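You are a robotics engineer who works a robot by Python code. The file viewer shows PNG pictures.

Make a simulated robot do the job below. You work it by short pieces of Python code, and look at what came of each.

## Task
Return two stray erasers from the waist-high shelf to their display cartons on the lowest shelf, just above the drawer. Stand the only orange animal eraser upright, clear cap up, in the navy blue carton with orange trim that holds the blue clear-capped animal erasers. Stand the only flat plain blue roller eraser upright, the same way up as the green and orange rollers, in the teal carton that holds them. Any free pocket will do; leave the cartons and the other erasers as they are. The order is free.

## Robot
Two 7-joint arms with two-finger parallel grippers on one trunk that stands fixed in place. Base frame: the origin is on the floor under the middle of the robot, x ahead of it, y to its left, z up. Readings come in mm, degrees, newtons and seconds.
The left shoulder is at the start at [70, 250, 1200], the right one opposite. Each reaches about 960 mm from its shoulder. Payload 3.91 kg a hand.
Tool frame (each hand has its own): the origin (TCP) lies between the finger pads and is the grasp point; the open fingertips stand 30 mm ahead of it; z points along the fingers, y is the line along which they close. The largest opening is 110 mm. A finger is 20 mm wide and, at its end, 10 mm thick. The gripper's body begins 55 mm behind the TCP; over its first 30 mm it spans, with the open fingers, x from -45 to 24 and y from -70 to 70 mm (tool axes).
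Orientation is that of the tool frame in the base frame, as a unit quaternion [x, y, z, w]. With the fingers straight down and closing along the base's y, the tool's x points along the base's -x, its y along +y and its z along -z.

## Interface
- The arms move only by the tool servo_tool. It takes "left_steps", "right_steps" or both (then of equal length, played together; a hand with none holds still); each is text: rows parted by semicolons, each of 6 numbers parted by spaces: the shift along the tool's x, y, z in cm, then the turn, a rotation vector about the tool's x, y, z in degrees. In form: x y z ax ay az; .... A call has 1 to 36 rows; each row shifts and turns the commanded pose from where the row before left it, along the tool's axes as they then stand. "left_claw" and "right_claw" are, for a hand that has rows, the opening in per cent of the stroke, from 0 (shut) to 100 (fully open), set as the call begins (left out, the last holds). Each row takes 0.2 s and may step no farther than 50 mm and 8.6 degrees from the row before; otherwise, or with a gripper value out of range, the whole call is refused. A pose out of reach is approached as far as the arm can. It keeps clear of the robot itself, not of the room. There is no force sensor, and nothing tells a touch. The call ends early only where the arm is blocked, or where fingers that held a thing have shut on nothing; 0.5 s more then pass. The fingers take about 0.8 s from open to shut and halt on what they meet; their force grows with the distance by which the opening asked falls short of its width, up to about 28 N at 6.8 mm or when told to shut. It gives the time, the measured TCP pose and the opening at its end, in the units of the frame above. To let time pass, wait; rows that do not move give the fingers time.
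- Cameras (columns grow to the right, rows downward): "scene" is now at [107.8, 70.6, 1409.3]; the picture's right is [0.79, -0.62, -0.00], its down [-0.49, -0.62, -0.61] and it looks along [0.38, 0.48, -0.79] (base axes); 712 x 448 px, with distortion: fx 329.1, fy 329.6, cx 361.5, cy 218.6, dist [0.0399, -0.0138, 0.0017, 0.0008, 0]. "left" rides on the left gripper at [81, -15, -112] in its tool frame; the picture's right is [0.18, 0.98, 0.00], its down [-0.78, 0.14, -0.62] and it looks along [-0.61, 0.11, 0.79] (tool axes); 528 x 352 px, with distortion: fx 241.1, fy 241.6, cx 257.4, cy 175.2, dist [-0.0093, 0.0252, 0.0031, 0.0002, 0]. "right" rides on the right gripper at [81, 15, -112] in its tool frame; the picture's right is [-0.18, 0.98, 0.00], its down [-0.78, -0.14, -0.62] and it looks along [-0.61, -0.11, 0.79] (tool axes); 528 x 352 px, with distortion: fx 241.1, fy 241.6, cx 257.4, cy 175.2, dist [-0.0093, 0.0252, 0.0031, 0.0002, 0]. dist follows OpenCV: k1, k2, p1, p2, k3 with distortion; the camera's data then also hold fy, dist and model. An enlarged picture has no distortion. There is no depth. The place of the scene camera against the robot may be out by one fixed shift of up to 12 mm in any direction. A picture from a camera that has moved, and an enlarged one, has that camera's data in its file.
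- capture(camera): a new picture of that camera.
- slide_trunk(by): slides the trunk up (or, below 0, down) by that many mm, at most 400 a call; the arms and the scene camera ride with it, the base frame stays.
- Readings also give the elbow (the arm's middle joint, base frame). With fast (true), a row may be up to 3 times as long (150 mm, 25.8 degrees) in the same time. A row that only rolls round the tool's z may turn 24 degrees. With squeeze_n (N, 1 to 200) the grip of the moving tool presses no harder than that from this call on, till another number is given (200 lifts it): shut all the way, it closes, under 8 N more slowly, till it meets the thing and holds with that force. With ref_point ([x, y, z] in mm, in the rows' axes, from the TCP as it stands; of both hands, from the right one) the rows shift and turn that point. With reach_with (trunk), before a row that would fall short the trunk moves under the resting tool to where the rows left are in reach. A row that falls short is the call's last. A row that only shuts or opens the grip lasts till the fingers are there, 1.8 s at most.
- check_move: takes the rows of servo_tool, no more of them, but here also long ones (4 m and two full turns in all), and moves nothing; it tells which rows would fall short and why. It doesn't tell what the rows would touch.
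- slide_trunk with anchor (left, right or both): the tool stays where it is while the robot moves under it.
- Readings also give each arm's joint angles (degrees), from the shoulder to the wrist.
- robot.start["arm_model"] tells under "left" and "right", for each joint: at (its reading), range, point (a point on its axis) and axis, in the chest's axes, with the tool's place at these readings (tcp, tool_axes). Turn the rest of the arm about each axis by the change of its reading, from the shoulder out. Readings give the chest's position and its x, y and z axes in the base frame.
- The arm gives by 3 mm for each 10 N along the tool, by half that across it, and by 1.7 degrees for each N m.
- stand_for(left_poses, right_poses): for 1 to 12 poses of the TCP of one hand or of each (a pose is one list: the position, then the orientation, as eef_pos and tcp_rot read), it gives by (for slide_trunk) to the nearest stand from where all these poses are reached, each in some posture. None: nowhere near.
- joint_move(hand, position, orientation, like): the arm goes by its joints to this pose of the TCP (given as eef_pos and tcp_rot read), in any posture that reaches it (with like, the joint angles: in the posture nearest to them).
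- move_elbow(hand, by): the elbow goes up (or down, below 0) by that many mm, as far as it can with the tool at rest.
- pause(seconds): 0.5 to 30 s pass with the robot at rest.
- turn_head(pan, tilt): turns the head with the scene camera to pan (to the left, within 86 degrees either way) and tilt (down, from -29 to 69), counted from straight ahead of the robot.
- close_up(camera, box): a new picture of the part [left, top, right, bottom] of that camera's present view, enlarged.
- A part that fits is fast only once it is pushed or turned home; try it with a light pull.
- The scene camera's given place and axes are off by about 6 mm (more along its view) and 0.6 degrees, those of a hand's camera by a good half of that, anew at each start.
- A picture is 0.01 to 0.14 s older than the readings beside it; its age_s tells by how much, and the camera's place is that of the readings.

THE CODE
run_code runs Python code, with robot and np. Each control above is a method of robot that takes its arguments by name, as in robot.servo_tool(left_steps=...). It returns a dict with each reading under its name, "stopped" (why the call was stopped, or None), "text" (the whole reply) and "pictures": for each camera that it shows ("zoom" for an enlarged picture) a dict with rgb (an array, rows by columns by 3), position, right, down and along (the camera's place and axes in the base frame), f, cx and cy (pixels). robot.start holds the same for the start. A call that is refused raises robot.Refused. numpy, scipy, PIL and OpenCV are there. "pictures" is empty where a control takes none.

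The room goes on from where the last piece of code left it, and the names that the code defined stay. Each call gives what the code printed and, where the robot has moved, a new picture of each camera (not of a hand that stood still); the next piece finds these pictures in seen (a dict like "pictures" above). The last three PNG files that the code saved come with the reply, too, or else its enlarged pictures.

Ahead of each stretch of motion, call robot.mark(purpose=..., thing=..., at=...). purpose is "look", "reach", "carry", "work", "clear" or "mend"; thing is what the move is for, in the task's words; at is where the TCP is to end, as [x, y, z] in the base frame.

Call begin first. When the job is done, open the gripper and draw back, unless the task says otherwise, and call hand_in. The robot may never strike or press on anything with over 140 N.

Request:
begin()

```text
The code runs in /workdir/runs/start0.
t: 0.0
left_eef_pos: [361.2, 479.2, 1142.2]
left_tcp_rot: [0.0, 1.0, 0.0, 0.0]
left_opening: 110.2
left_joint angles: [-20.2, 84.2, 48.0, 125.2, 101.9, -115.5, 34.5]
left_elbow: [71.5, 650.0, 1173.6]
right_eef_pos: [571.0, 91.6, 1148.9]
right_tcp_rot: [-0.001, 1.0, -0.001, -0.001]
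right_opening: 109.9
right_joint angles: [98.7, 4.1, -80.1, 79.5, -83.3, 101.7, -103.1]
right_elbow: [461.2, -257.0, 1266.3]
trunk travel left (down, up): [-635.0, 305.0]
chest position: [4.1, 2.4, 1199.8]
chest axes: [[1.0, 0.0004, -0.0032], [-0.0004, 1.0, -0.0021], [0.0032, 0.0021, 1.0]]
head pan, tilt: [51.8, 52.0]
at 0 s; pictures: scene, right, left
```

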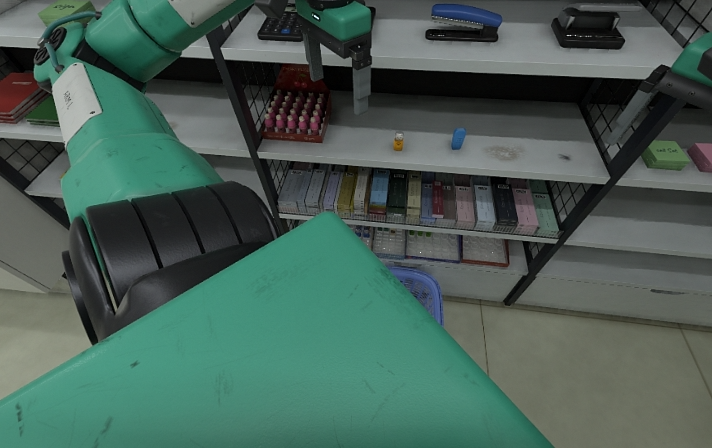

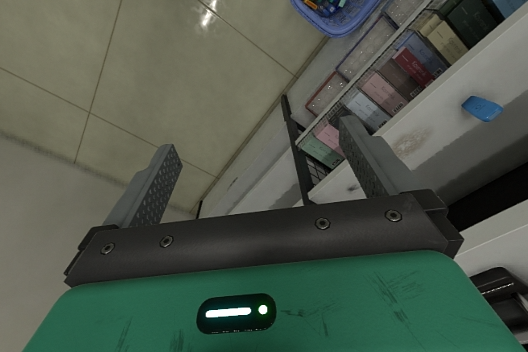

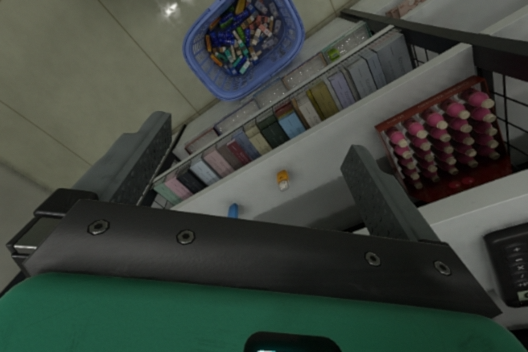

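```python
import cv2, json
from PIL import Image
print({k:v for k,v in robot.start.items() if k not in('pictures','text')})
for k,p in robot.start['pictures'].items():
    print(k,{a:b for a,b in p.items() if a!='rgb'})
def save(p,name,scale=1):
    im=p['rgb'] if isinstance(p,dict) else p
    im=Image.fromarray(np.asarray(im).astype('uint8'))
    if scale!=1: im=im.resize((int(im.width*scale),int(im.height*scale)),Image.LANCZOS)
    im.save(name)
z1=robot.close_up(camera='scene',box=[370,105,490,175])
z2=robot.close_up(camera='scene',box=[320,190,560,330])
z3=robot.close_up(camera='left',box=[150,0,430,190])
print(z1['text'])
for i,z in enumerate([z1,z2,z3]):
    print({a:b for a,b in z['pictures']['zoom'].items() if a!='rgb'}); save(z['pictures']['zoom'],f'z{i}.png')
```

```text
{'stopped': None, 't': 0.0, 'left_eef_pos': [361.2, 479.2, 1142.2], 'left_tcp_rot': [0.0, 1.0, 0.0, 0.0], 'left_opening': 110.2, 'left_joint angles': [-20.2, 84.2, 48.0, 125.2, 101.9, -115.5, 34.5], 'left_elbow': [71.5, 650.0, 1173.6], 'right_eef_pos': [571.0, 91.6, 1148.9], 'right_tcp_rot': [-0.001, 1.0, -0.001, -0.001], 'right_opening': 109.9, 'right_joint angles': [98.7, 4.1, -80.1, 79.5, -83.3, 101.7, -103.1], 'right_elbow': [461.2, -257.0, 1266.3], 'trunk travel left (down, up)': [-635.0, 305.0], 'chest position': [4.1, 2.4, 1199.8], 'chest axes': [[1.0, 0.0004, -0.0032], [-0.0004, 1.0, -0.0021], [0.0032, 0.0021, 1.0]], 'head pan, tilt': [51.8, 52.0], 'arm_model': {'left': {'at': [-20.22, 84.21, 47.97, 125.19, 101.94, -115.55, 34.54], 'range': [[-66.0, 170.0], [-23.0, 147.0], [-147.0, 147.0], [2.0, 144.0], [-164.0, 164.0], [-115.0, 115.0], [-172.0, 172.0]], 'point': [[66.1, 171.9, 0.9], [66.1, 247.5, 1.1], [62.0, 366.9, -10.1], [69.9, 647.0, -26.7], [167.3, 603.4, 28.4], [353.7, 474.4, 137.5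], [354.0, 474.5, 82.5]], 'axis': [[0.0, -1.0, -0.0021], [0.9395, 0.0007, -0.3427], [0.0346, -0.9951, 0.0928], [0.4696, -0.0657, -0.8804], [-0.7409, 0.5129, -0.4335], [-0.5668, -0.8238, -0.0058], [-0.0054, -0.0034, 1.0]], 'slides': [False, False, False, False, False, False, False], 'tcp': [354.7, 475.0, -52.5], 'tool_axes': [[-1.0, -0.0001, -0.0054], [-0.0001, 1.0, 0.0034], [0.0054, 0.0034, -1.0]]}, 'right': {'at': [98.72, 4.08, -80.14, 79.52, -83.3, 101.71, -103.15], 'range': [[-66.0, 170.0], [-23.0, 147.0], [-147.0, 147.0], [2.0, 144.0], [-164.0, 164.0], [-115.0, 115.0], [-172.0, 172.0]], 'point': [[66.1, -176.9, 0.2], [66.1, -252.5, 0.0], [184.4, -261.1, 18.5], [461.2, -261.4, 65.4], [506.6, -153.6, 92.3], [562.2, 86.2, 144.4], [562.5, 86.4, 89.4]], 'axis': [[0.0, -1.0, -0.0021], [0.1549, 0.0021, -0.9879], [0.9854, -0.0714, 0.1543], [-0.1646, -0.1728, 0.9711], [0.2212, 0.953, 0.2071], [-0.9739, 0.227, -0.0045], [0.0054, 0.0032, -1.0]], 'slides': [False, False, False, False, False, False, False], 'tcp': [563.2, 86.8, -45.6], 'tool_axes': [[-1.0, -0.0005, -0.0054], [-0.0005, 1.0, 0.0032], [0.0054, 0.0032, -1.0]]}}}
scene {'position': array([ 107.8,   70.6, 1409.3]), 'right': array([ 0.7857, -0.6185, -0.0012]), 'down': array([-0.4892, -0.6202, -0.6132]), 'along': array([ 0.3785,  0.4824, -0.79  ]), 'f': 329.1, 'cx': 361.5, 'cy': 218.6, 'fy': 329.6, 'dist': array([ 0.0399, -0.0138,  0.0017,  0.0008,  0.    ]), 'model': 'radial', 'age_s': 0.042}
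right {'position': array([ 489.3,  106.8, 1260.4]), 'right': array([ 1.767e-01,  9.843e-01, -3.000e-04]), 'down': array([ 0.7757, -0.1391,  0.6156]), 'along': array([ 0.6059, -0.109 , -0.7881]), 'f': 241.1, 'cx': 257.4, 'cy': 175.2, 'fy': 241.6, 'dist': array([-0.0093,  0.0252,  0.0031,  0.0002,  0.    ]), 'model': 'radial', 'age_s': 0.016}
left {'position': array([ 281.1,  464.8, 1254. ]), 'right': array([-1.786e-01,  9.839e-01, -7.000e-04]), 'down': array([0.7756, 0.1412, 0.6153]), 'along': array([ 0.6055,  0.1093, -0.7883]), 'f': 241.1, 'cx': 257.4, 'cy': 175.2, 'fy': 241.6, 'dist': array([-0.0093,  0.0252,  0.0031,  0.0002,  0.    ]), 'model': 'radial', 'age_s': 0.039}
5.97 times; it has an f, cx and cy of its own
{'position': array([ 107.8,   70.6, 1409.3]), 'right': array([ 0.7857, -0.6185, -0.0012]), 'down': array([-0.4892, -0.6202, -0.6132]), 'along': array([ 0.3785,  0.4824, -0.79  ]), 'f': 1965.6, 'cx': -50.5, 'cy': 691.5, 'age_s': 0.042}
{'position': array([ 107.8,   70.6, 1409.3]), 'right': array([ 0.7857, -0.6185, -0.0012]), 'down': array([-0.4892, -0.6202, -0.6132]), 'along': array([ 0.3785,  0.4824, -0.79  ]), 'f': 987.5, 'cx': 124.5, 'cy': 101.4, 'age_s': 0.042}
{'position': array([ 281.1,  464.8, 1254. ]), 'right': array([-1.786e-01,  9.839e-01, -7.000e-04]), 'down': array([0.7756, 0.1412, 0.6153]), 'along': array([ 0.6055,  0.1093, -0.7883]), 'f': 448.7, 'cx': 203.9, 'cy': 326.6, 'age_s': 0.039}
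at 0 s; pictures: z0.png, z1.png, z2.png
```

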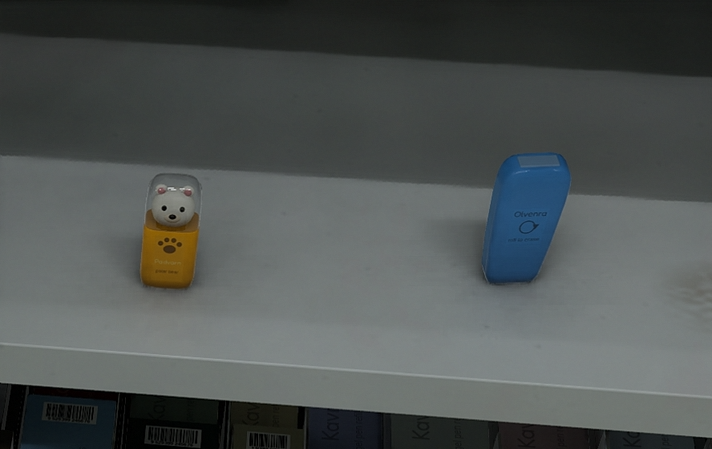

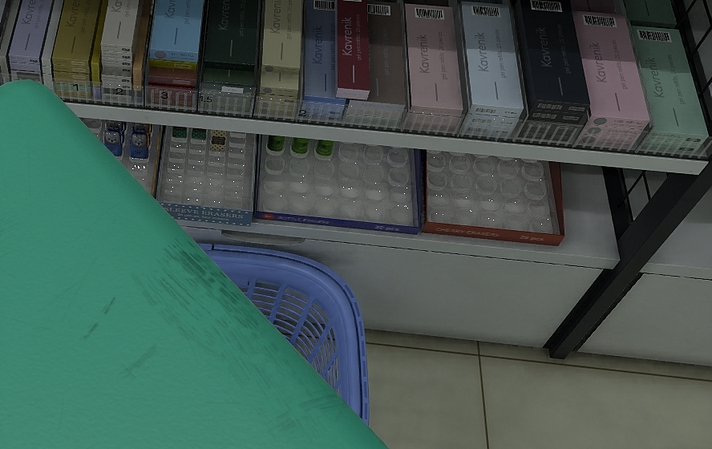

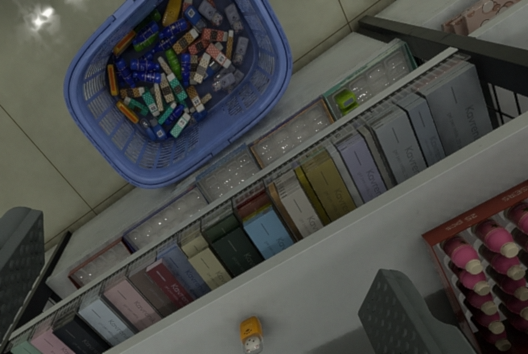

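```python
def ray(p,u,v):
    if 'dist' in p and p.get('dist') is not None:
        K=np.array([[p['f'],0,p['cx']],[0,p.get('fy',p['f']),p['cy']],[0,0,1.]])
        x,y=cv2.undistortPoints(np.array([[[u,v]]],float),K,np.array(p['dist'],float))[0,0]
    else:
        x=(u-p['cx'])/p['f'];y=(v-p['cy'])/p['f']
    d=np.array(p['right'])*x+np.array(p['down'])*y+np.array(p['along'])
    return np.array(p['position'],float),d/np.linalg.norm(d)
def proj(p,X):
    X=np.atleast_2d(np.array(X,float))-p['position']
    c=np.stack([X@p['right'],X@p['down'],X@p['along']],1)
    if 'dist' in p and p.get('dist') is not None:
        K=np.array([[p['f'],0,p['cx']],[0,p.get('fy',p['f']),p['cy']],[0,0,1.]])
        return cv2.projectPoints(c,np.zeros(3),np.zeros(3),K,np.array(p['dist'],float))[0][:,0]
    return np.stack([p['cx']+p['f']*c[:,0]/c[:,2],p['cy']+p['f']*c[:,1]/c[:,2]],1)
def tri(*obs):
    A=np.zeros((3,3));b=np.zeros(3);R=[]
    for p,u,v in obs:
        o,d=ray(p,u,v);M=np.eye(3)-np.outer(d,d);A+=M;b+=M@o;R.append((o,M))
    X=np.linalg.solve(A,b)
    return X.round(1),[round(float(np.linalg.norm(M@(X-o))),1) for o,M in R]
def onz(p,u,v,z):
    o,d=ray(p,u,v);return (o+d*(z-o[2])/d[2]).round(1)
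def zoom(cam,box,name=None,scale=1):
    z=robot.close_up(camera=cam,box=box)['pictures']['zoom']
    if name: save(z,name,scale)
    return z
S0=robot.start['pictures']
Z1,Z2,Z3=[z['pictures']['zoom'] for z in (z1,z2,z3)]
Z4=zoom('left',[210,155,310,225],'a.png',1.5)
Z5=zoom('right',[440,80,528,140],'b.png',1.5)
Z6=zoom('right',[270,0,528,190],'c.png',2)
```

```text
at 0 s; pictures: a.png, b.png, c.png
```

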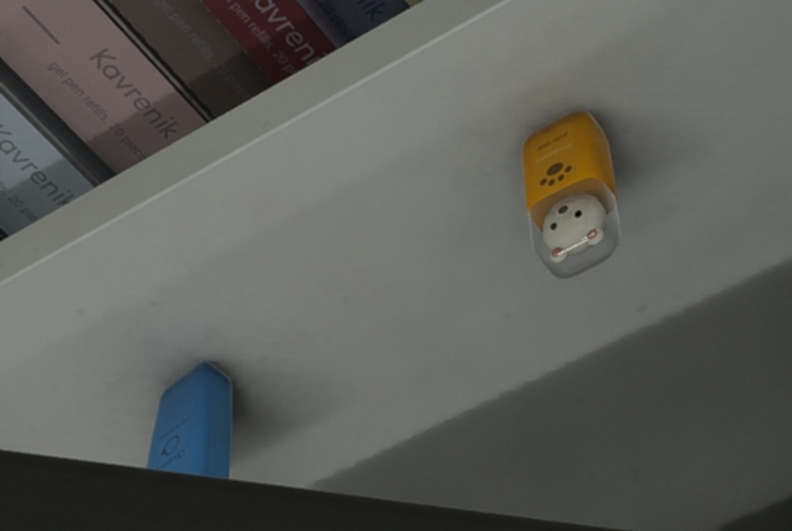

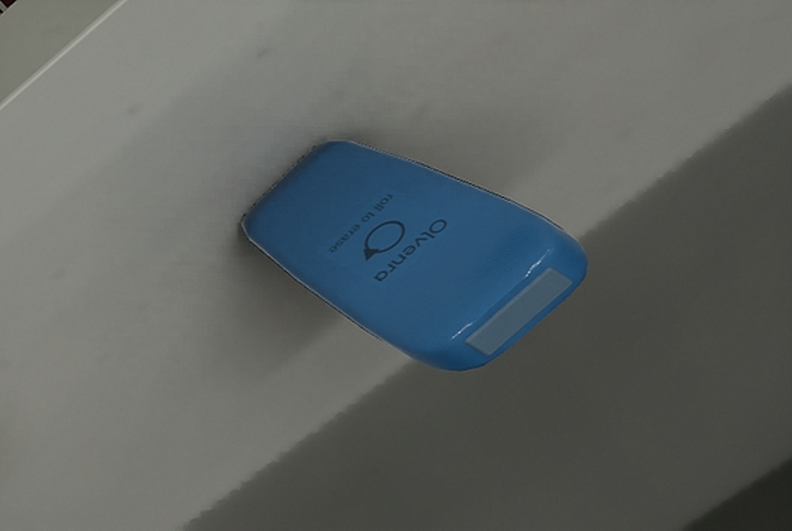

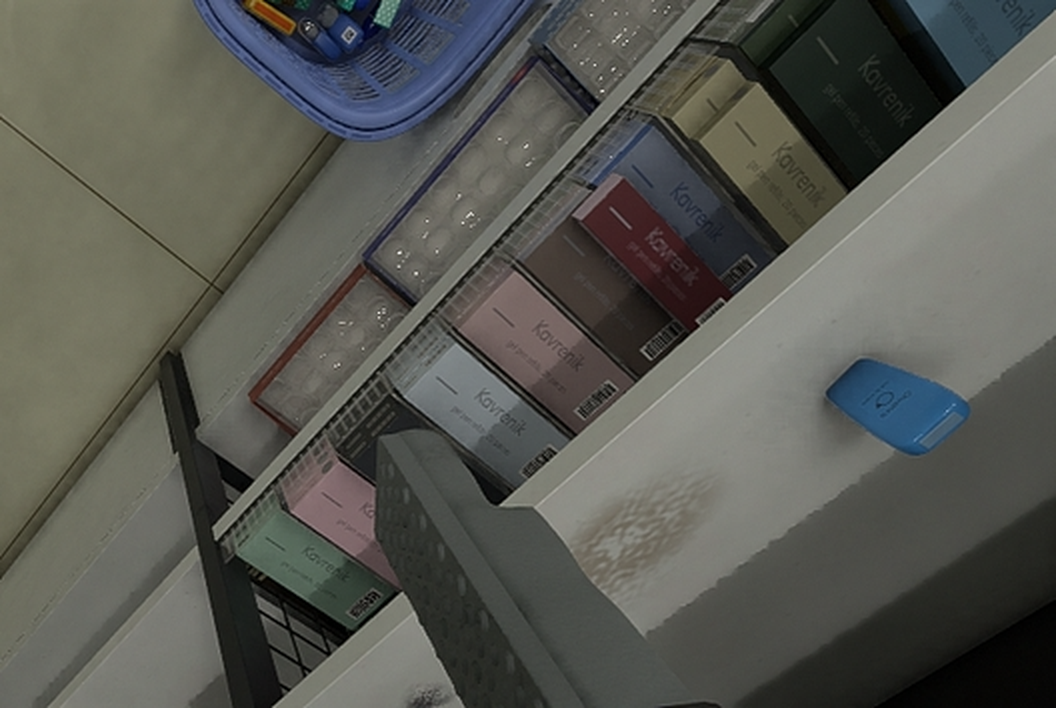

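```python
print('blue top',tri((Z1,538.5,160.5),(Z5,518/1.5,311/1.5)))
print('blue logo',tri((Z1,527.5,227.5),(Z5,386/1.5,237/1.5),(Z4,171/1.5,445/1.5)))
print('blue logo hands',tri((Z5,386/1.5,237/1.5),(Z4,171/1.5,445/1.5)))
print('nose',tri((Z1,172.5,217),(Z4,563/1.5,209/1.5)))
print('paw',tri((Z1,169.5,249),(Z4,555.5/1.5,169.5/1.5)))
print('blue base L',tri((Z1,487,283),(Z5,327/1.5,141/1.5),(Z4,205/1.5,362/1.5)))
print('blue base R',tri((Z1,533,282),(Z5,243/1.5,222/1.5),(Z4,162/1.5,393/1.5)))
print('or base L',tri((Z1,145,287),(Z4,587/1.5,111/1.5)))
print('or base R',tri((Z1,190,288),(Z4,527/1.5,139/1.5)))
# cartons
print('red carton FR top',tri((Z2,563,236),(Z6,250/2,396/2)))
print('red carton FL top',tri((Z2,425,223),(Z6,362/2,265/2),(Z3,122,237)))
print('purple carton FL top',tri((Z2,254,212),(Z6,534/2,56/2),(Z3,197,186)))
print('post foot',tri((Z2,556,357),(Z6,170/2,353/2)))
print('low shelf corner',tri((Z2,617,261),(Z6,198/2,432/2)))
print('mid shelf corner',tri((Z2,708,162),(Z6,217/2,538/2)))
```

```text
blue top (array([715.4, 447.8, 898.4]), [2.3, 2.3])
blue logo (array([739.1, 471.9, 835. ]), [11.9, 7.4, 6.5])
blue logo hands (array([736. , 476.8, 830.8]), [3.0, 3.0])
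nose (array([637.7, 586.2, 817. ]), [7.8, 7.8])
paw (array([635.7, 584.4, 800.3]), [8.1, 8.1])
blue base L (array([732. , 479.8, 801.5]), [11.7, 7.2, 6.5])
blue base R (array([748.1, 466.8, 802.6]), [11.8, 7.5, 6.5])
or base L (array([633. , 596.3, 770.5]), [8.7, 8.7])
or base R (array([645.6, 578.6, 774.5]), [9.1, 9.1])
red carton FR top (array([851.2, 212.5, 426. ]), [3.3, 3.3])
red carton FL top (array([792.7, 352.3, 311. ]), [20.0, 8.8, 14.3])
purple carton FL top (array([641.8, 503.2, 302.7]), [15.9, 8.9, 11.8])
post foot (array([898.6, 148.1, 147.9]), [8.9, 8.9])
low shelf corner (array([891.3, 159.4, 400.9]), [5.3, 5.3])
mid shelf corner (array([887.8, 151.8, 614.3]), [5.5, 5.5])
at 0 s; pictures: none, as the robot has not moved
```

```python
def mosaic(cam,box=None,k=4):
    """undistorted high-res picture, stitched from close-ups; k = magnification"""
    base=robot.capture(camera=cam)['pictures'][cam]
    H,W=base['rgb'].shape[:2]
    if box is None: box=[0,0,W,H]
    l,t,r,b=box
    f=base['f']*k
    out=np.zeros((int((b-t)*k),int((r-l)*k),3),np.float32);wt=np.zeros(out.shape[:2],np.float32)
    cx=(base['cx']-l)*k;cy=(base['cy']-t)*k
    tw,th=W/k,H/k
    nx=int(np.ceil((r-l-tw)/(tw*0.92)))+1 if r-l>tw else 1
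    ny=int(np.ceil((b-t-th)/(th*0.92)))+1 if b-t>th else 1
    for x0 in (np.linspace(l,r-tw,nx) if nx>1 else [min(l,W-tw)]):
        for y0 in (np.linspace(t,b-th,ny) if ny>1 else [min(t,H-th)]):
            z=robot.close_up(camera=cam,box=[int(round(x0)),int(round(y0)),min(W,int(round(x0+tw))),min(H,int(round(y0+th)))])['pictures']['zoom']
            s=f/z['f']
            M=np.array([[s,0,cx-s*z['cx']],[0,s,cy-s*z['cy']]])
            im=z['rgb'].astype(np.float32);m=np.zeros(im.shape[:2],np.float32);m[2:-2,2:-2]=1
            out+=cv2.warpAffine(im*m[...,None],M,out.shape[1::-1]);wt+=cv2.warpAffine(m,M,out.shape[1::-1])
    out=(out/np.maximum(wt,1e-3)[...,None]).clip(0,255).astype('uint8')
    return dict(rgb=out,position=np.array(z['position']),right=np.array(z['right']),down=np.array(z['down']),along=np.array(z['along']),f=f,cx=cx,cy=cy,cam=cam)
import time
t0=time.time()
MS0=mosaic('scene',[180,0,712,340],3);save(MS0,'a.png')
ML0=mosaic('left',None,3);save(ML0,'b.png')
MR0=mosaic('right',None,3);save(MR0,'c.png')
print(time.time()-t0)
```

```text
18.982452154159546
at 0 s; pictures: a.png, b.png, c.png
```

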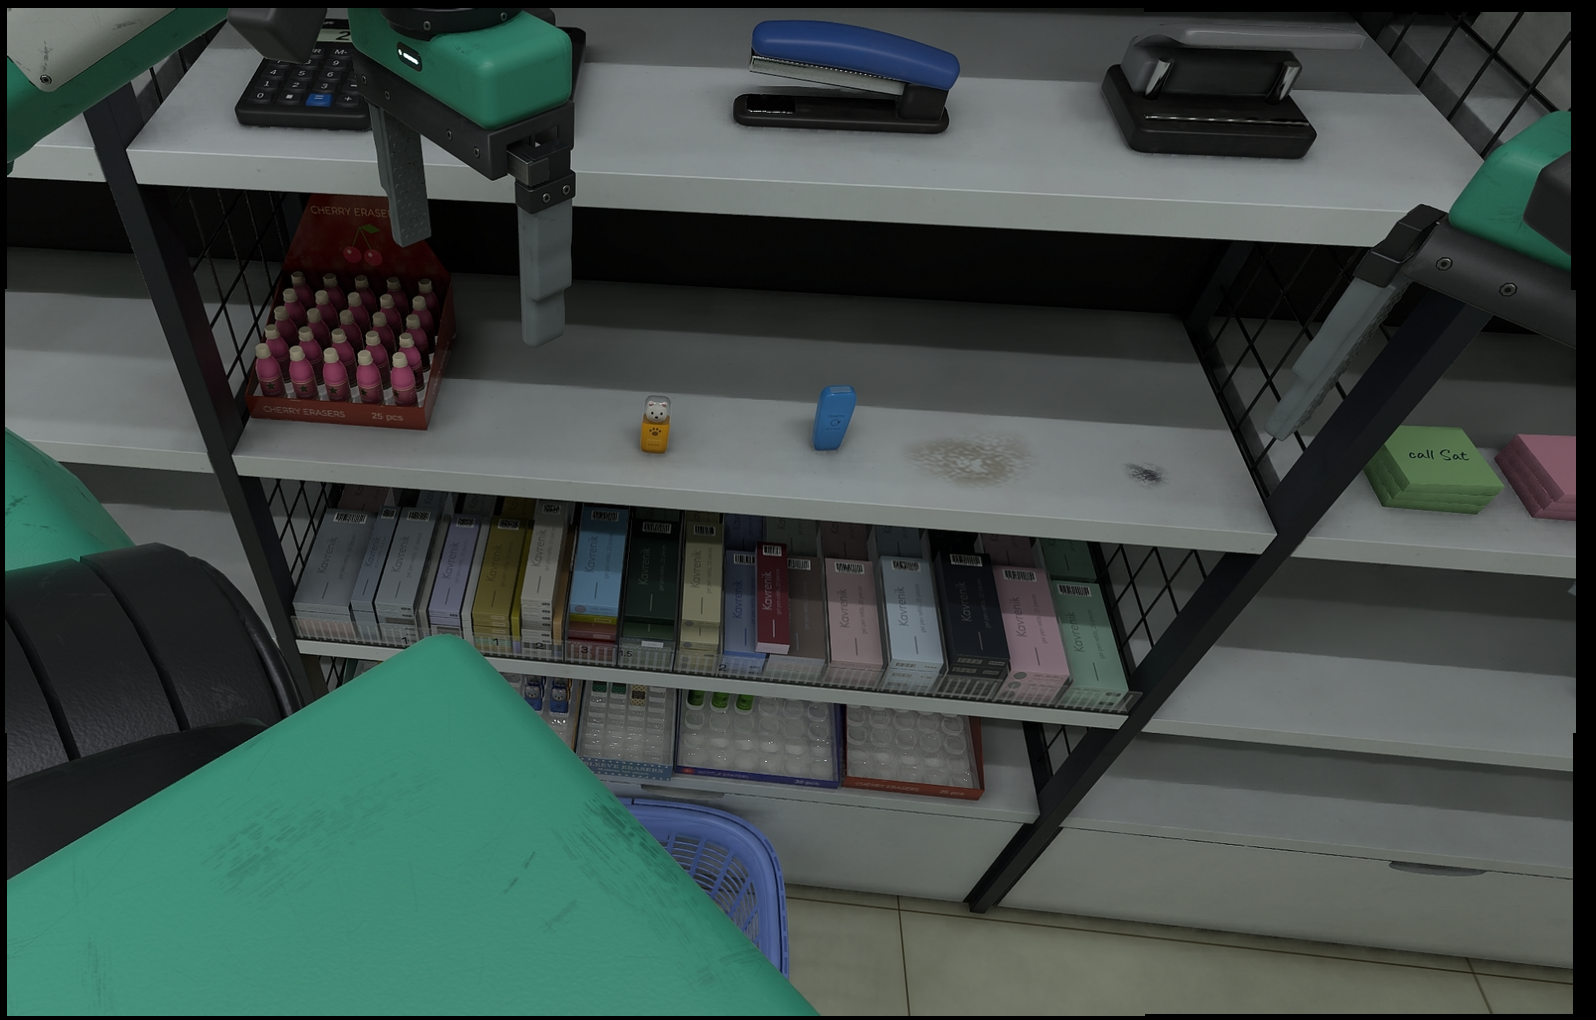

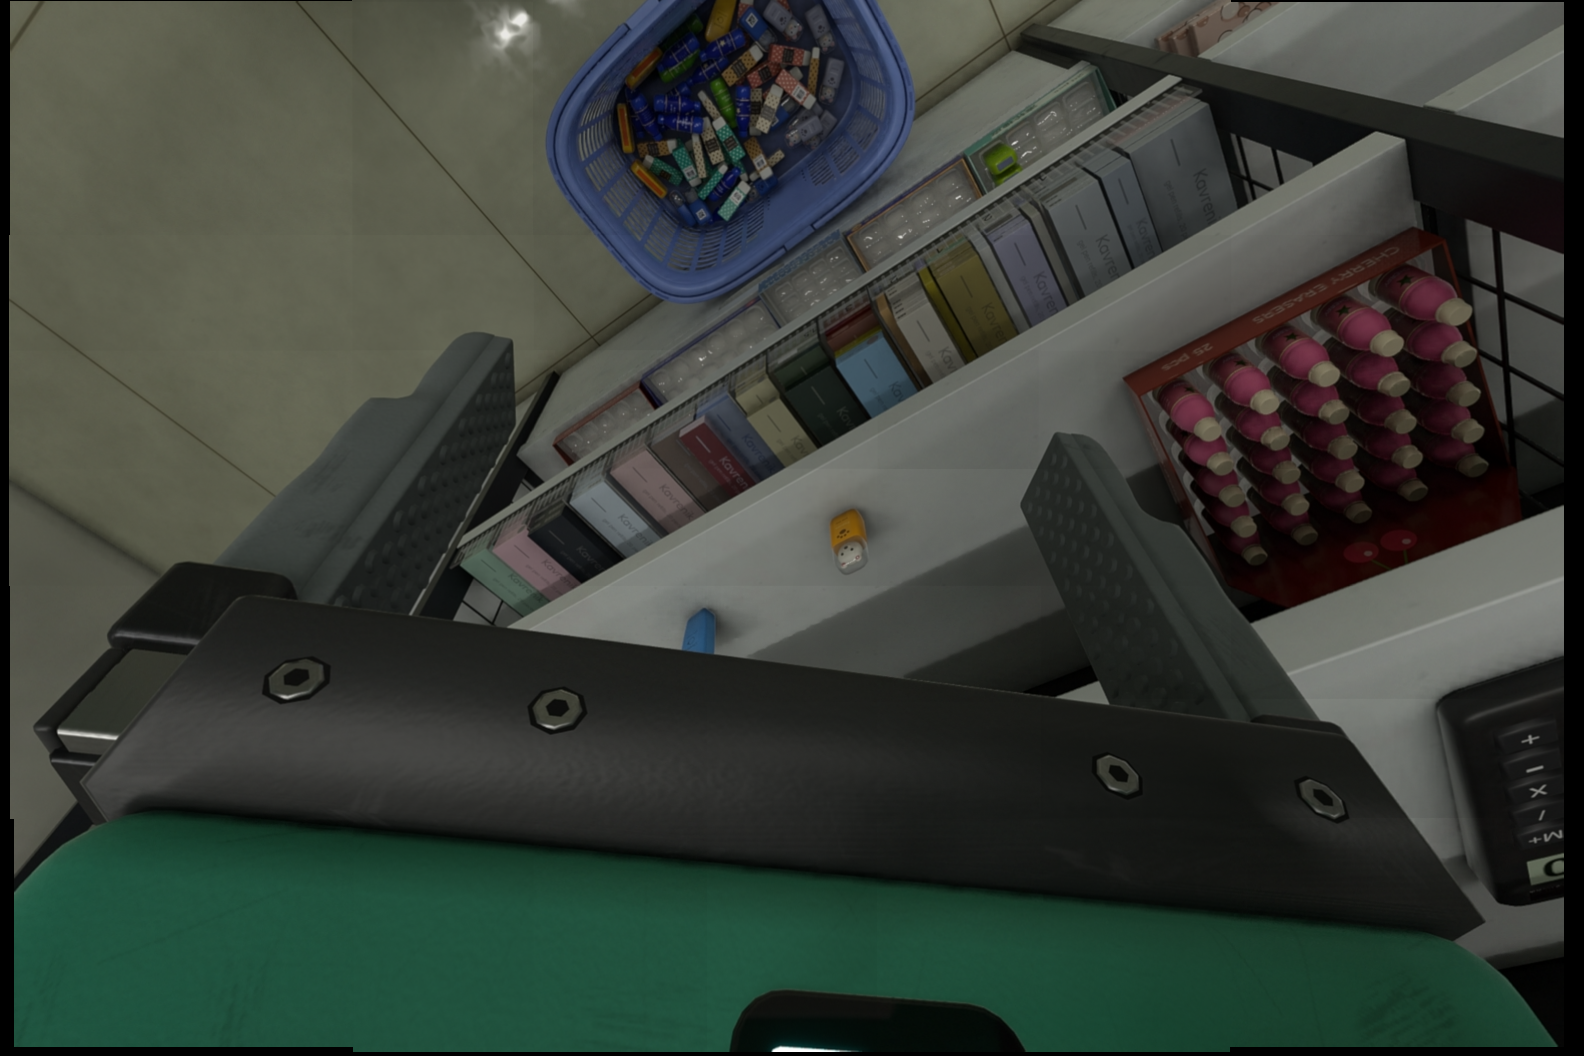

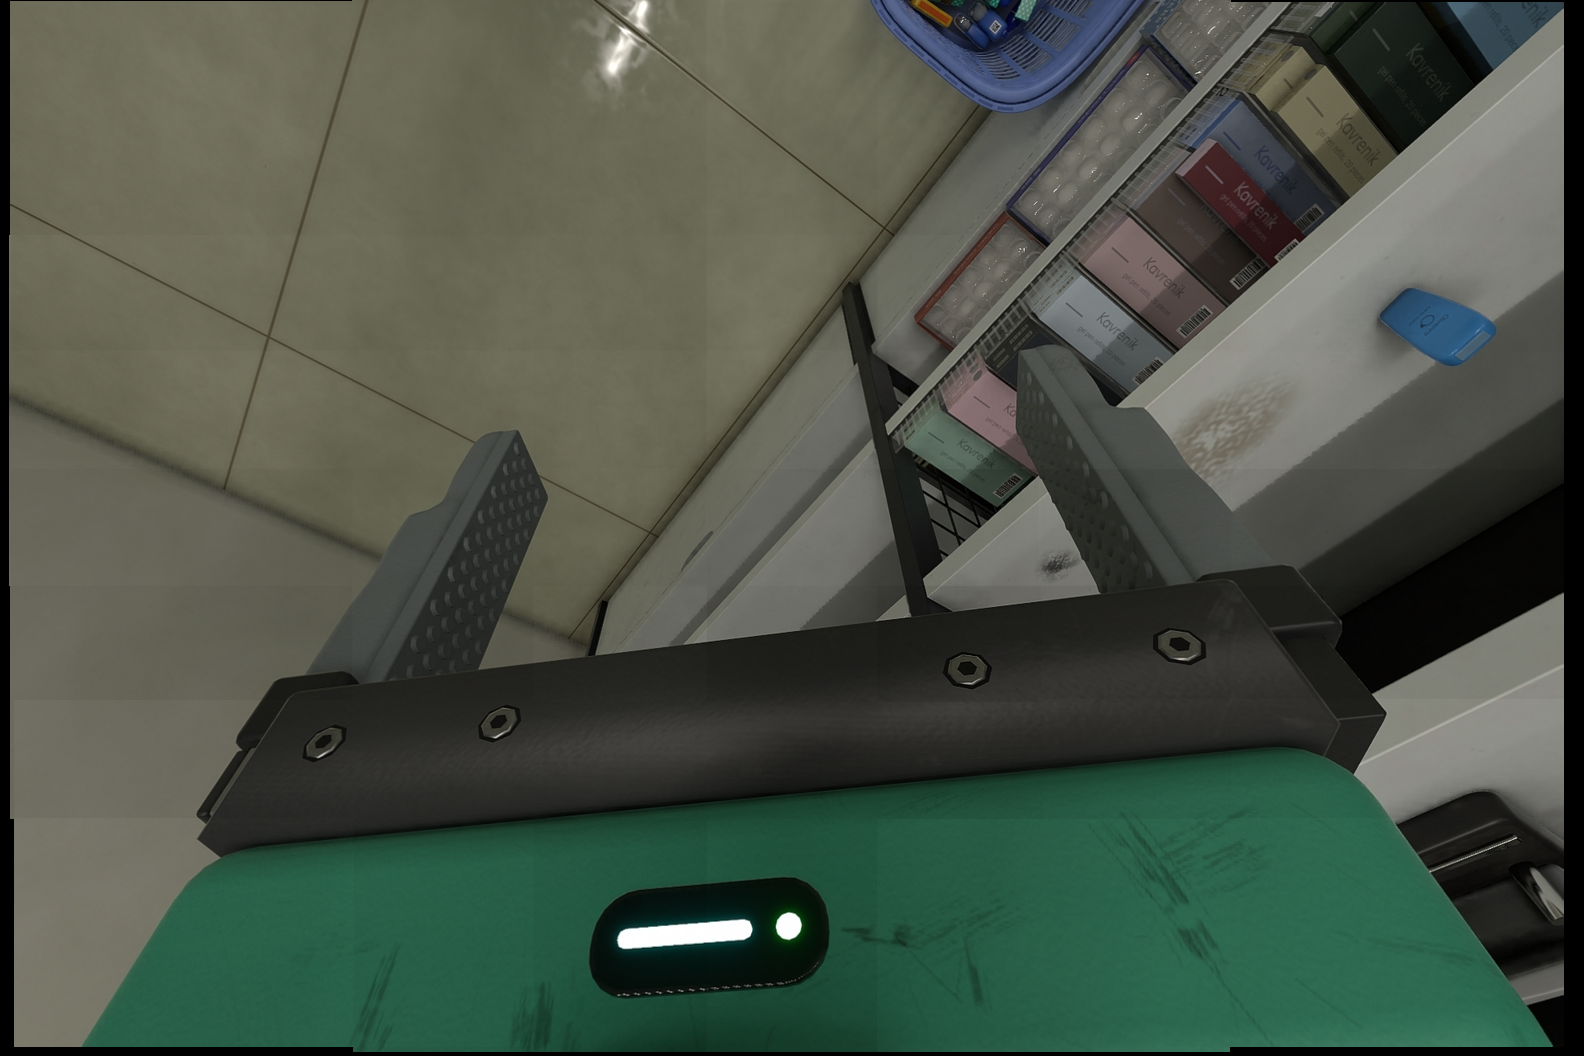

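```python
from scipy.spatial.transform import Rotation as Rot, Slerp
from scipy.optimize import least_squares
for z,c in ((Z1,'scene'),(Z2,'scene'),(Z3,'left'),(Z4,'left'),(Z5,'right'),(Z6,'right')): z['cam']=c
CAL={c:np.zeros(6) for c in('scene','left','right')}
def Rcam(p):
    R=np.stack([p['right'],p['down'],p['along']],1).astype(float);U,_,V=np.linalg.svd(R);return U@V
def corr(p,cal=None):
    c=(cal or CAL)[p['cam']];R=Rcam(p);R2=R@Rot.from_rotvec(np.radians(c[3:6])).as_matrix()
    q=dict(p);q['position']=np.array(p['position'])+R@c[:3];q['right'],q['down'],q['along']=R2.T;return q
OBS={}
def ob(n,*o): OBS.setdefault(n,[]).extend(o)
S,L,Rr=MS0,ML0,MR0
ob('cherFR',(S,429,404),(L,1124,380));ob('25pcs',(S,394,417),(L,1187,356));ob('waistL',(S,233,454),(L,1405,141))
ob('waistR',(S,1277,535),(Rr,924,579));ob('spot',(S,1145,473),(Rr,1056,564))
ob('dred',(S,772,633),(L,705,447),(Rr,1215,177));ob('dpink',(S,855,633),(L,645,471),(Rr,1122,252));ob('dlb',(S,913,633),(L,598,492),(Rr,1078,308))
ob('dblue',(S,596,591),(L,868,366));ob('dgreen',(S,650,602),(L,815,393),(Rr,1381,38));ob('dbeige',(S,703,606),(L,768,418),(Rr,1318,106));ob('dgray',(S,328,592),(L,1175,153))
ob('lowR',(S,1038,815),(L,520,450),(Rr,872,346));ob('redFR',(S,984,790),(L,554,441),(Rr,915,317));ob('floor1',(S,900,910),(L,591,337),(Rr,886,230))
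ob('midR',(S,1129,716),(Rr,887,431));ob('midL',(S,297,641),(L,1180,78))
ob('btop',(Z1,538.5,160.5),(Z5,518/1.5,311/1.5));ob('blogo',(Z1,527.5,227.5),(Z5,386/1.5,237/1.5),(Z4,171/1.5,445/1.5))
ob('nose',(Z1,172.5,217),(Z4,563/1.5,209/1.5));ob('paw',(Z1,169.5,249),(Z4,555.5/1.5,169.5/1.5))
def T_of(r,h): return np.array(r[h+'_eef_pos'],float),Rot.from_quat(r[h+'_tcp_rot']).as_matrix()
TL0,TR0=T_of(robot.start,'left'),T_of(robot.start,'right')
# screws: index 0..3 -> y=-a,-b,b,a
SCR=[(TL0,0,L,296,679),(TL0,1,L,557,709),(TL0,2,L,1118,775),(TL0,3,L,1322,799),(TL0,0,S,476,154),(TL0,1,S,448,134),(TL0,2,S,387,94),(TL0,3,S,365,79),
(TR0,3,Rr,1179,645),(TR0,2,Rr,967,669),(TR0,1,Rr,499,722),(TR0,0,Rr,324,742),(TR0,3,S,1444,263),(TR0,2,S,1508,289)]
def BA(verbose=True,extra=None):
    names=list(OBS);X0=[tri(*[(corr(p),u,v) for p,u,v in OBS[n]])[0] for n in names]
    x0=np.concatenate([CAL['scene'],CAL['left'],CAL['right'],[24,-62,50,27]]+X0)
    def un(x): return dict(scene=x[:6],left=x[6:12],right=x[12:18]),x[18:22],dict(zip(names,x[22:].reshape(-1,3)))
    def res(x,det=False):
        cal,s,P=un(x);r=[];lab=[];cache={}
        def C(p):
            if id(p) not in cache: cache[id(p)]=corr(p,cal)
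            return cache[id(p)]
        for n in names:
            for p,u,v in OBS[n]:
                r.append((proj(C(p),P[n])[0]-[u,v])/p['f']/0.0015);lab.append(n+':'+p['cam'])
            if n.startswith('floor'): r.append([P[n][2]/2]);lab.append(n)
        for (t,R),i,p,u,v in SCR:
            X=t+R@np.array([s[0],[-s[2],-s[3],s[3],s[2]][i],s[1]])
            r.append((proj(C(p),X)[0]-[u,v])/p['f']/0.003);lab.append('scr%d'%i+p['cam'])
        r+= [cal['scene']/[7,7,9,.5,.5,.5],cal['left']/[2.2,2.2,3,.3,.3,.3],cal['right']/[2.2,2.2,3,.3,.3,.3]];lab+=['ps','pl','pr']
        if extra:
            e=extra(cal,s,P);r+=e;lab+=['ex%d'%i for i in range(len(e))]
        if det: return list(zip(lab,r))
        return np.concatenate(r)
    o=least_squares(res,x0,loss='soft_l1',f_scale=2,x_scale='jac')
    cal,s,P=un(o.x);CAL.update(cal)
    if verbose:
        print({k:v.round(2) for k,v in cal.items()},s.round(1))
        print('big',[(l,np.round(r,1)) for l,r in res(o.x,True) if np.abs(r).max()>2])
    return P
P=BA()
for n in P: print(n,P[n].round(1))
```

```text
{'scene': array([-10.08,  -2.27,  -3.7 ,  -0.42,  -0.79,   0.2 ]), 'left': array([-2.35, -1.12,  7.36,  0.04, -0.1 , -0.14]), 'right': array([-0.55,  1.16, -4.7 , -0.2 ,  0.43, -0.5 ])} [ 24.6 -67.3  45.6  25. ]
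big [('cherFR:scene', array([-4.4,  0.6])), ('25pcs:scene', array([-3.2,  0.3])), ('dred:scene', array([ 1.4, -4.2])), ('dred:left', array([ 0.3, -3. ])), ('dpink:scene', array([-1.3,  8.4])), ('dlb:scene', array([1. , 5.6])), ('dlb:left', array([ 0.5, 11. ])), ('dbeige:left', array([1. , 2.8])), ('dbeige:right', array([-1.4, -2.3])), ('pl', array([-1.1, -0.5,  2.5,  0.1, -0.3, -0.5]))]
cherFR [437.4 696.8 863.9]
25pcs [435.4 761.2 810.5]
waistL [299.4 820.2 799.7]
waistR [883.6 160.  846.7]
spot [926.5 277.4 803. ]
dred [700.9 463.4 579.4]
dpink [761.3 399.7 562.2]
dlb [797.8 354.1 586.1]
dblue [569.6 606.4 604.9]
dgreen [614.7 565.1 589.4]
dbeige [651.9 524.4 595.8]
dgray [350.  819.5 568.7]
lowR [951.6 176.9 279.6]
redFR [904.6 236.8 310.7]
floor1 [8.739e+02 2.332e+02 1.000e-01]
midR [936.9 166.  536. ]
midL [300.  821.2 516.4]
btop [731.4 481.1 867.5]
blogo [727.4 474.8 838.1]
nose [604.2 574.2 843.8]
paw [603.3 573.1 827. ]
at 0 s; pictures: none, as the robot has not moved
```

```python
TH=np.radians(44.2)
def frame(th): return np.array([np.cos(th),np.sin(th),0]),np.array([-np.sin(th),np.cos(th),0]),np.array([0,0,1.])
N,Lf,UP=frame(TH)
def sh(X): X=np.array(X,float);return np.stack([X@N,X@Lf,X@UP],-1).round(1)
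def ba(n,l,z): return n*N+l*Lf+z*UP
def Rtool(pitch,yaw=0):
    n,l,u=frame(TH+np.radians(yaw));p=np.radians(pitch)
    z=n*np.cos(p)-u*np.sin(p);x=n*np.sin(p)+u*np.cos(p);return np.stack([x,np.cross(z,x),z],1)
def quat(R): return [float(v) for v in Rot.from_matrix(R).as_quat()]
for n in P: print(n,sh(P[n]))
cL,cS,cR=corr(L),corr(S),corr(Rr)
for nm,uv in dict(tealFR=(965,148),tealFL=(1092,62),navyFR=(848,234),navyFL=(963,158)).items(): print(nm,sh(onz(cL,*uv,310)))
print('basket item',tri((cL,702,214),(cR,995,27)))
for z in (200,250,300):
    print(z,[sh(onz(cL,*uv,z)) for uv in [(690,303),(548,140),(912,110),(790,252)]],[sh(onz(cR,*uv,z)) for uv in [(1015,112),(875,10),(1140,10)]],[sh(onz(cS,*uv,z)) for uv in [(640,798),(760,830),(788,950)]])
AM=robot.start['arm_model']['left']
def fk(q,chest):
    R=np.eye(3);t=np.zeros(3);pts=[]
    for i in range(7):
        a=np.array(AM['axis'][i]);a=a/np.linalg.norm(a);p=np.array(AM['point'][i]);pts.append(R@p+t)
        Ri=Rot.from_rotvec(a*np.radians(q[i]-AM['at'][i])).as_matrix();t=t+R@(p-Ri@p);R=R@Ri
    c,A=chest
    return c+A@(R@AM['tcp']+t),A@R@np.array(AM['tool_axes']).T,[c+A@p for p in pts]
def chest_of(r): return np.array(r['chest position']),np.array(r['chest axes']).T
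print(fk(AM['at'],chest_of(robot.start))[:2])
poses=[list(ba(*p))+quat(Rtool(20)) for p in [(860,-10,850),(860,-165,860),(700,-10,880),(830,150,335),(830,300,345),(700,300,420)]]
print(robot.stand_for(left_poses=[[float(v) for v in p] for p in poses])['text'])
```

```text
cherFR [799.4 194.6 863.9]
25pcs [842.8 242.2 810.5]
waistL [786.4 379.3 799.7]
waistR [ 745.  -501.3  846.7]
spot [ 857.5 -447.1  803. ]
dred [ 825.5 -156.4  579.4]
dpink [ 824.5 -244.2  562.2]
dlb [ 818.8 -302.3  586.1]
dblue [831.2  37.6 604.9]
dgreen [834.6 -23.4 589.4]
dbeige [832.9 -78.5 595.8]
dgray [822.2 343.5 568.7]
lowR [ 805.6 -536.6  279.6]
redFR [ 813.7 -460.9  310.7]
floor1 [ 7.890e+02 -4.421e+02  1.000e-01]
midR [ 787.4 -534.1  536. ]
midL [787.5 379.6 516.4]
btop [ 859.7 -165.   867.5]
blogo [ 852.5 -166.7  838.1]
nose [833.5  -9.6 843.8]
paw [832.1  -9.8 827. ]
tealFR [793. 222. 310.]
tealFL [792.2 373.  310. ]
navyFR [801.   59.7 310. ]
navyFL [801.4 215.5 310. ]
basket item (array([617.6, 404.7,  28.5]), [1.5, 1.5])
200 [array([ 788.3, -193. ,  200. ]), array([ 514.4, -213.2,  200. ]), array([746.8, 194.8, 200. ]), array([808.6, -29.7, 200. ])] [array([ 770.1, -204.8,  200. ]), array([ 553.1, -230.7,  200. ]), array([809.6, -42.6, 200. ])] [array([811.6, -36. , 200. ]), array([ 783.5, -201.3,  200. ]), array([ 619.5, -237.2,  200. ])]
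250 [array([ 775.8, -177.4,  250. ]), array([ 515. , -196.6,  250. ]), array([736.3, 191.9, 250. ]), array([795.2, -21.9, 250. ])] [array([ 753.8, -207.5,  250. ]), array([ 547.1, -232.2,  250. ]), array([791.4, -52.9, 250. ])] [array([783.3, -35.1, 250. ]), array([ 756.3, -193.6,  250. ]), array([ 599.2, -228. ,  250. ])]
300 [array([ 763.3, -161.9,  300. ]), array([ 515.6, -180.1,  300. ]), array([725.8, 189. , 300. ]), array([781.8, -14.1, 300. ])] [array([ 737.6, -210.3,  300. ]), array([ 541. , -233.9,  300. ]), array([773.3, -63.2, 300. ])] [array([755. , -34.2, 300. ]), array([ 729.2, -185.9,  300. ]), array([ 578.8, -218.8,  300. ])]
(array([ 358.442  ,  477.43163, 1145.16746]), array([[-1.00001724e+00, -4.89120000e-04,  2.19864000e-03],
       [-5.11340000e-04,  1.00000710e+00,  1.30216000e-03],
       [-2.19979000e-03,  1.30032000e-03, -1.00002442e+00]]))
by: -400.0
at 0 s; pictures: scene
```

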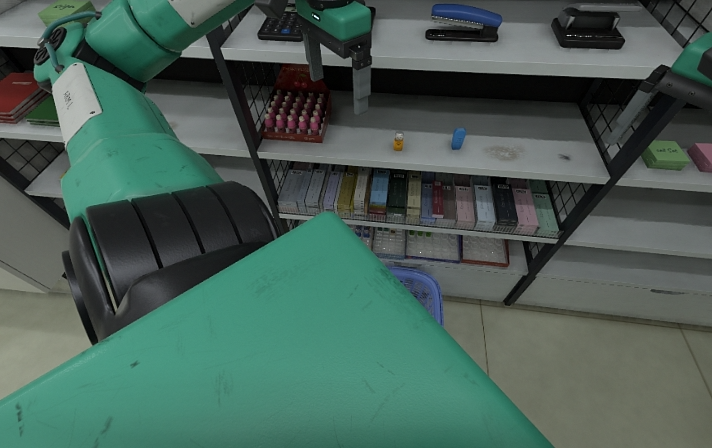

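```python
RG=np.array(AM['range'])
def ik(pos,R,chest,q0,w=0.02):
    q0=np.array(q0,float)
    def f(q):
        t,Rq,_=fk(q,chest);return np.concatenate([t-pos,300*Rot.from_matrix(R.T@Rq).as_rotvec(),w*(q-q0)])
    o=least_squares(f,np.clip(q0,RG[:,0]+.1,RG[:,1]-.1),bounds=(RG[:,0],RG[:,1]),max_nfev=60)
    return o.x,np.linalg.norm(o.fun[:6])
rng=np.random.default_rng(0)
c0,A0=chest_of(robot.start)
t0=time.time()
for dz in(-400,-500):
    ch=(c0+[0,0,dz],A0)
    for nm,p in dict(org=(835,-10,850),blue=(855,-165,860),pre=(700,-10,880),navy=(820,140,335),teal=(820,320,345)).items():
        sol=[]
        for k in range(8):
            q,e=ik(ba(*p),Rtool(20),ch,rng.uniform(RG[:,0],RG[:,1])*0.7 if k else AM['at'])
            if e<1: sol.append(q)
        print(dz,nm)
        for q in sol[:5]: print('   ',q.round(0),'elbow',sh(fk(q,ch)[2][3]))
print(time.time()-t0)
```

```text
-400 org
    [-15. 123.  11. 111.  43. -65. -81.] elbow [ 510.3  317.2 1009.4]
    [ 48.  21.  16. 111. 164.  94.   7.] elbow [537.1  37.8 567.5]
    [  49.   63.  -18.  111. -164.   94.   51.] elbow [581.4 274.3 689.5]
    [  48.   23.   15.  111.  -15.  -94. -172.] elbow [539.8  46.8 567.8]
    [ 66. -10.  43. 111. -38. -76. 152.] elbow [ 448.  -167.1  651.9]
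-400 blue
    [  74.   48.  -47.   94.   11.  -95. -121.] elbow [619.5 149.4 737.2]
    [  72.   47.  -44.   94.    9.  -95. -123.] elbow [618.  142.6 726.7]
    [  72.   47.  -44.   94.    9.  -95. -123.] elbow [618.2 143.5 727.9]
    [ 73. -23.  46.  94. 123.  59. -14.] elbow [ 384.2 -224.5  705.2]
    [-34. 147.  20.  94.  57. -60. -72.] elbow [ 520.6  138.5 1069.8]
-400 pre
    [ -5. 118.  19. 131.  49. -86. -82.] elbow [494.2 356.7 991. ]
    [ 59.  -9.  25. 131. 138.  98. -24.] elbow [ 439.5 -150.3  612. ]
    [ 68. -23.  37. 131. -49. -85. 143.] elbow [ 375.7 -219.1  676. ]
    [  57.   65.  -23.  131.   22. -115. -122.] elbow [588.4 277.5 720.8]
    [ 57.  -3.  22. 131. 141. 102. -19.] elbow [ 462.6 -118.4  595.6]
-400 navy
    [ 68.   1. 132.  89.  27. -58.  56.] elbow [ 503.5 -107.4  638.9]
    [ 60.  -4. 122.  89.  30. -53.  67.] elbow [ 460.3 -118.9  593.6]
    [ 41. -11.  97.  89.  34. -41.  92.] elbow [371.1 -92.3 501.2]
    [ 13.  -5.  61.  89.  21. -26. 142.] elbow [283.8  44.2 413.6]
    [-15.  51.  -8.  89. -33. -45. -79.] elbow [405.3 384.  548.5]
-400 teal
    [-35.  79. -21.  83. -41. -47. -29.] elbow [473.  433.9 719.8]
    [-42.  68.  -0.  83. -44. -39. -42.] elbow [420.3 456.2 674.3]
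    [ -20.   26.   41.   83. -164.   15.   17.] elbow [275.  338.2 461.6]
    [  7.  85. -73.  83. -38. -52. -20.] elbow [510.3 405.5 745.8]
    [-35.  46.  21.  83. -39. -22. -78.] elbow [326.6 438.3 565.5]
-500 org
    [-12. 121.  23. 105.  53. -70. -97.] elbow [505.6 328.4 905.5]
    [ 66.  13.  20. 105. -27. -96. 172.] elbow [552.9 -52.2 561.7]
    [  89.   70.  -54.  105.   31.  -94. -124.] elbow [591.4 290.7 708.3]
    [  76.   65.  -37.  105.   25.  -97. -131.] elbow [600.5 265.4 673.3]
    [ 72.   2.  30. 105. 143.  89. -19.] elbow [ 516.6 -120.7  590.2]
-500 blue
    [-33. 141.  34.  87.  61. -67. -90.] elbow [526.8 172.3 959.4]
    [ 72.  24. -12.  87. 164.  97.  25.] elbow [588.3  -5.5 602.4]
    [ 86. -22.  48.  87. 115.  62. -15.] elbow [ 399.8 -229.5  687.2]
    [ 75.  -7.  25.  87. 131.  79.  -4.] elbow [ 473.  -172.   615.4]
    [ -29.  147.   24.   87. -114.   61.   93.] elbow [501.4 155.3 988.4]
-500 pre
    [ -5. 118.  33. 122.  58. -90. -96.] elbow [489.8 356.2 897.6]
    [  70.    9.   12.  122.  -37. -115.  165.] elbow [540.6 -85.7 582.7]
    [ 84. -23.  37. 122. -60. -87. 140.] elbow [ 390.7 -233.5  679.9]
    [ 112.   72.  -72.  122.   42. -111. -114.] elbow [579.  306.5 760.8]
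    [  75.   -7.   23.  122.  -50. -102.  151.] elbow [ 472.7 -172.3  615.4]
-500 navy
    [ 95.  16. 147. 102.  10. -67.  35.] elbow [583.6 -46.4 715. ]
    [ 21.  -8.  65. 102.  13. -41. 142.] elbow [306.9  -4.  332. ]
    [ -1.  81. -39. 102. 163.  60. 121.] elbow [508.3 402.6 624.9]
    [-16.  35.  19. 102. 164.  43.  59.] elbow [335.6 348.5 383.3]
    [ 52. -13.  98. 102.  20. -51.  98.] elbow [ 398.2 -134.1  454.6]
-500 teal
    [-62. 119. -31.  97. -24. -66.   8.] elbow [594.6 264.6 773.4]
    [-62.  64.  31.  97. -29. -34. -63.] elbow [377.4 488.7 607.9]
    [ 33.   6.  92.  97.  28. -61. 113.] elbow [419.9  26.2 366.4]
    [-66.  66.  31.  97. -30. -36. -59.] elbow [388.7 487.4 623.1]
    [  50.   98. -107.   97.  -33.  -48.  -29.] elbow [478.6 439.1 720.8]
4.858060359954834
at 0 s; pictures: none, as the robot has not moved
```

```python
robot.mark(purpose='reach',thing='orange animal eraser',at=[361.2,479.2,742.2])
r=robot.slide_trunk(by=-400);print(r['text'])
robot.mark(purpose='look',thing='erasers and their display cartons',at=[float(v) for v in r['left_eef_pos']])
r=robot.turn_head(pan=48,tilt=33);print(r['text'])
```

```text
t: 5.3
left_eef_pos: [360.3, 478.4, 742.9]
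left_tcp_rot: [0.0, 1.0, -0.001, 0.0]
left_opening: 110.2
left_joint angles: [-19.7, 84.2, 47.2, 125.1, 101.8, -115.4, 34.5]
left_elbow: [73.5, 649.7, 772.5]
right_eef_pos: [568.7, 91.6, 750.1]
right_tcp_rot: [-0.001, 1.0, -0.001, -0.001]
right_opening: 109.9
right_joint angles: [98.6, 4.0, -80.1, 79.4, -83.4, 101.8, -103.2]
right_elbow: [463.7, -257.6, 864.7]
trunk travel left (down, up): [-235.0, 705.0]
chest position: [2.5, 2.0, 800.9]
chest axes: [[1.0, 0.0, -0.0031], [0.0, 1.0, -0.002], [0.0031, 0.002, 1.0]]
head pan, tilt: [51.8, 52.0]
t: 6.5
left_eef_pos: [361.5, 479.1, 743.2]
left_tcp_rot: [0.0, 1.0, -0.001, 0.0]
left_opening: 110.2
left_joint angles: [-19.7, 84.1, 47.2, 125.2, 101.7, -115.4, 34.5]
left_elbow: [73.5, 649.7, 772.5]
right_eef_pos: [570.3, 91.7, 748.8]
right_tcp_rot: [-0.001, 1.0, -0.001, -0.001]
right_opening: 109.9
right_joint angles: [98.6, 4.0, -80.2, 79.4, -83.4, 101.7, -103.2]
right_elbow: [465.8, -258.2, 867.7]
trunk travel left (down, up): [-235.0, 705.0]
chest position: [2.6, 2.1, 800.9]
chest axes: [[1.0, 0.0, -0.0032], [0.0, 1.0, -0.0021], [0.0032, 0.0021, 1.0]]
head pan, tilt: [48.1, 33.0]
at 7 s; pictures: scene, right, left
```

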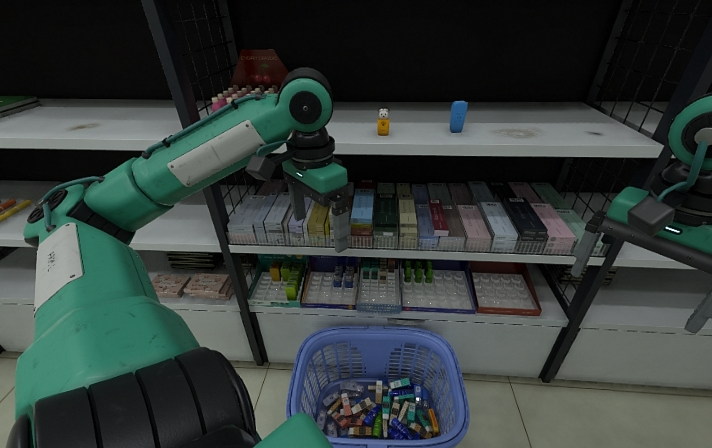

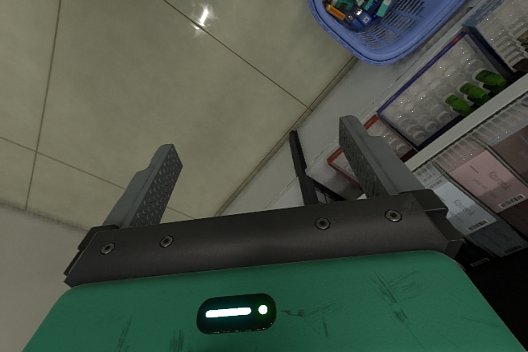

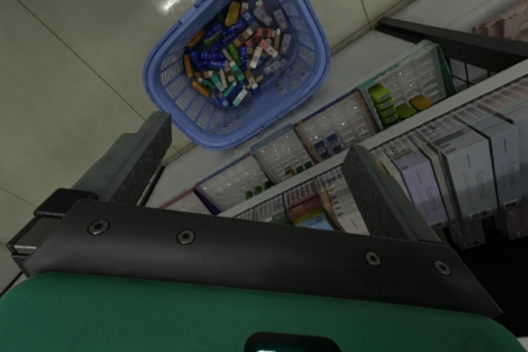

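```python
r1=r
def zoom(cam,box,name=None,scale=1):
    z=robot.close_up(camera=cam,box=[int(v) for v in box])['pictures']['zoom'];z=dict(z);z['cam']=cam
    if scale!=1:
        z['rgb']=cv2.resize(np.asarray(z['rgb']).astype('uint8'),None,fx=scale,fy=scale,interpolation=cv2.INTER_CUBIC)
        z['f']*=scale;z['cx']=(z['cx']+.5)*scale-.5;z['cy']=(z['cy']+.5)*scale-.5
    if name: save(bright(z['rgb']),name)
    return z
def bright(im,g=0.7): return (255*(np.asarray(im)/255.)**g).astype('uint8')
SC1=zoom('scene',[244,243,364,318],'a.png',2)
SE1=zoom('scene',[362,85,482,160],'b.png',2)
LC1=mosaic('left',[280,20,480,180],6);save(bright(LC1['rgb']),'c.png')
```

```text
at 7 s; pictures: a.png, b.png, c.png
```

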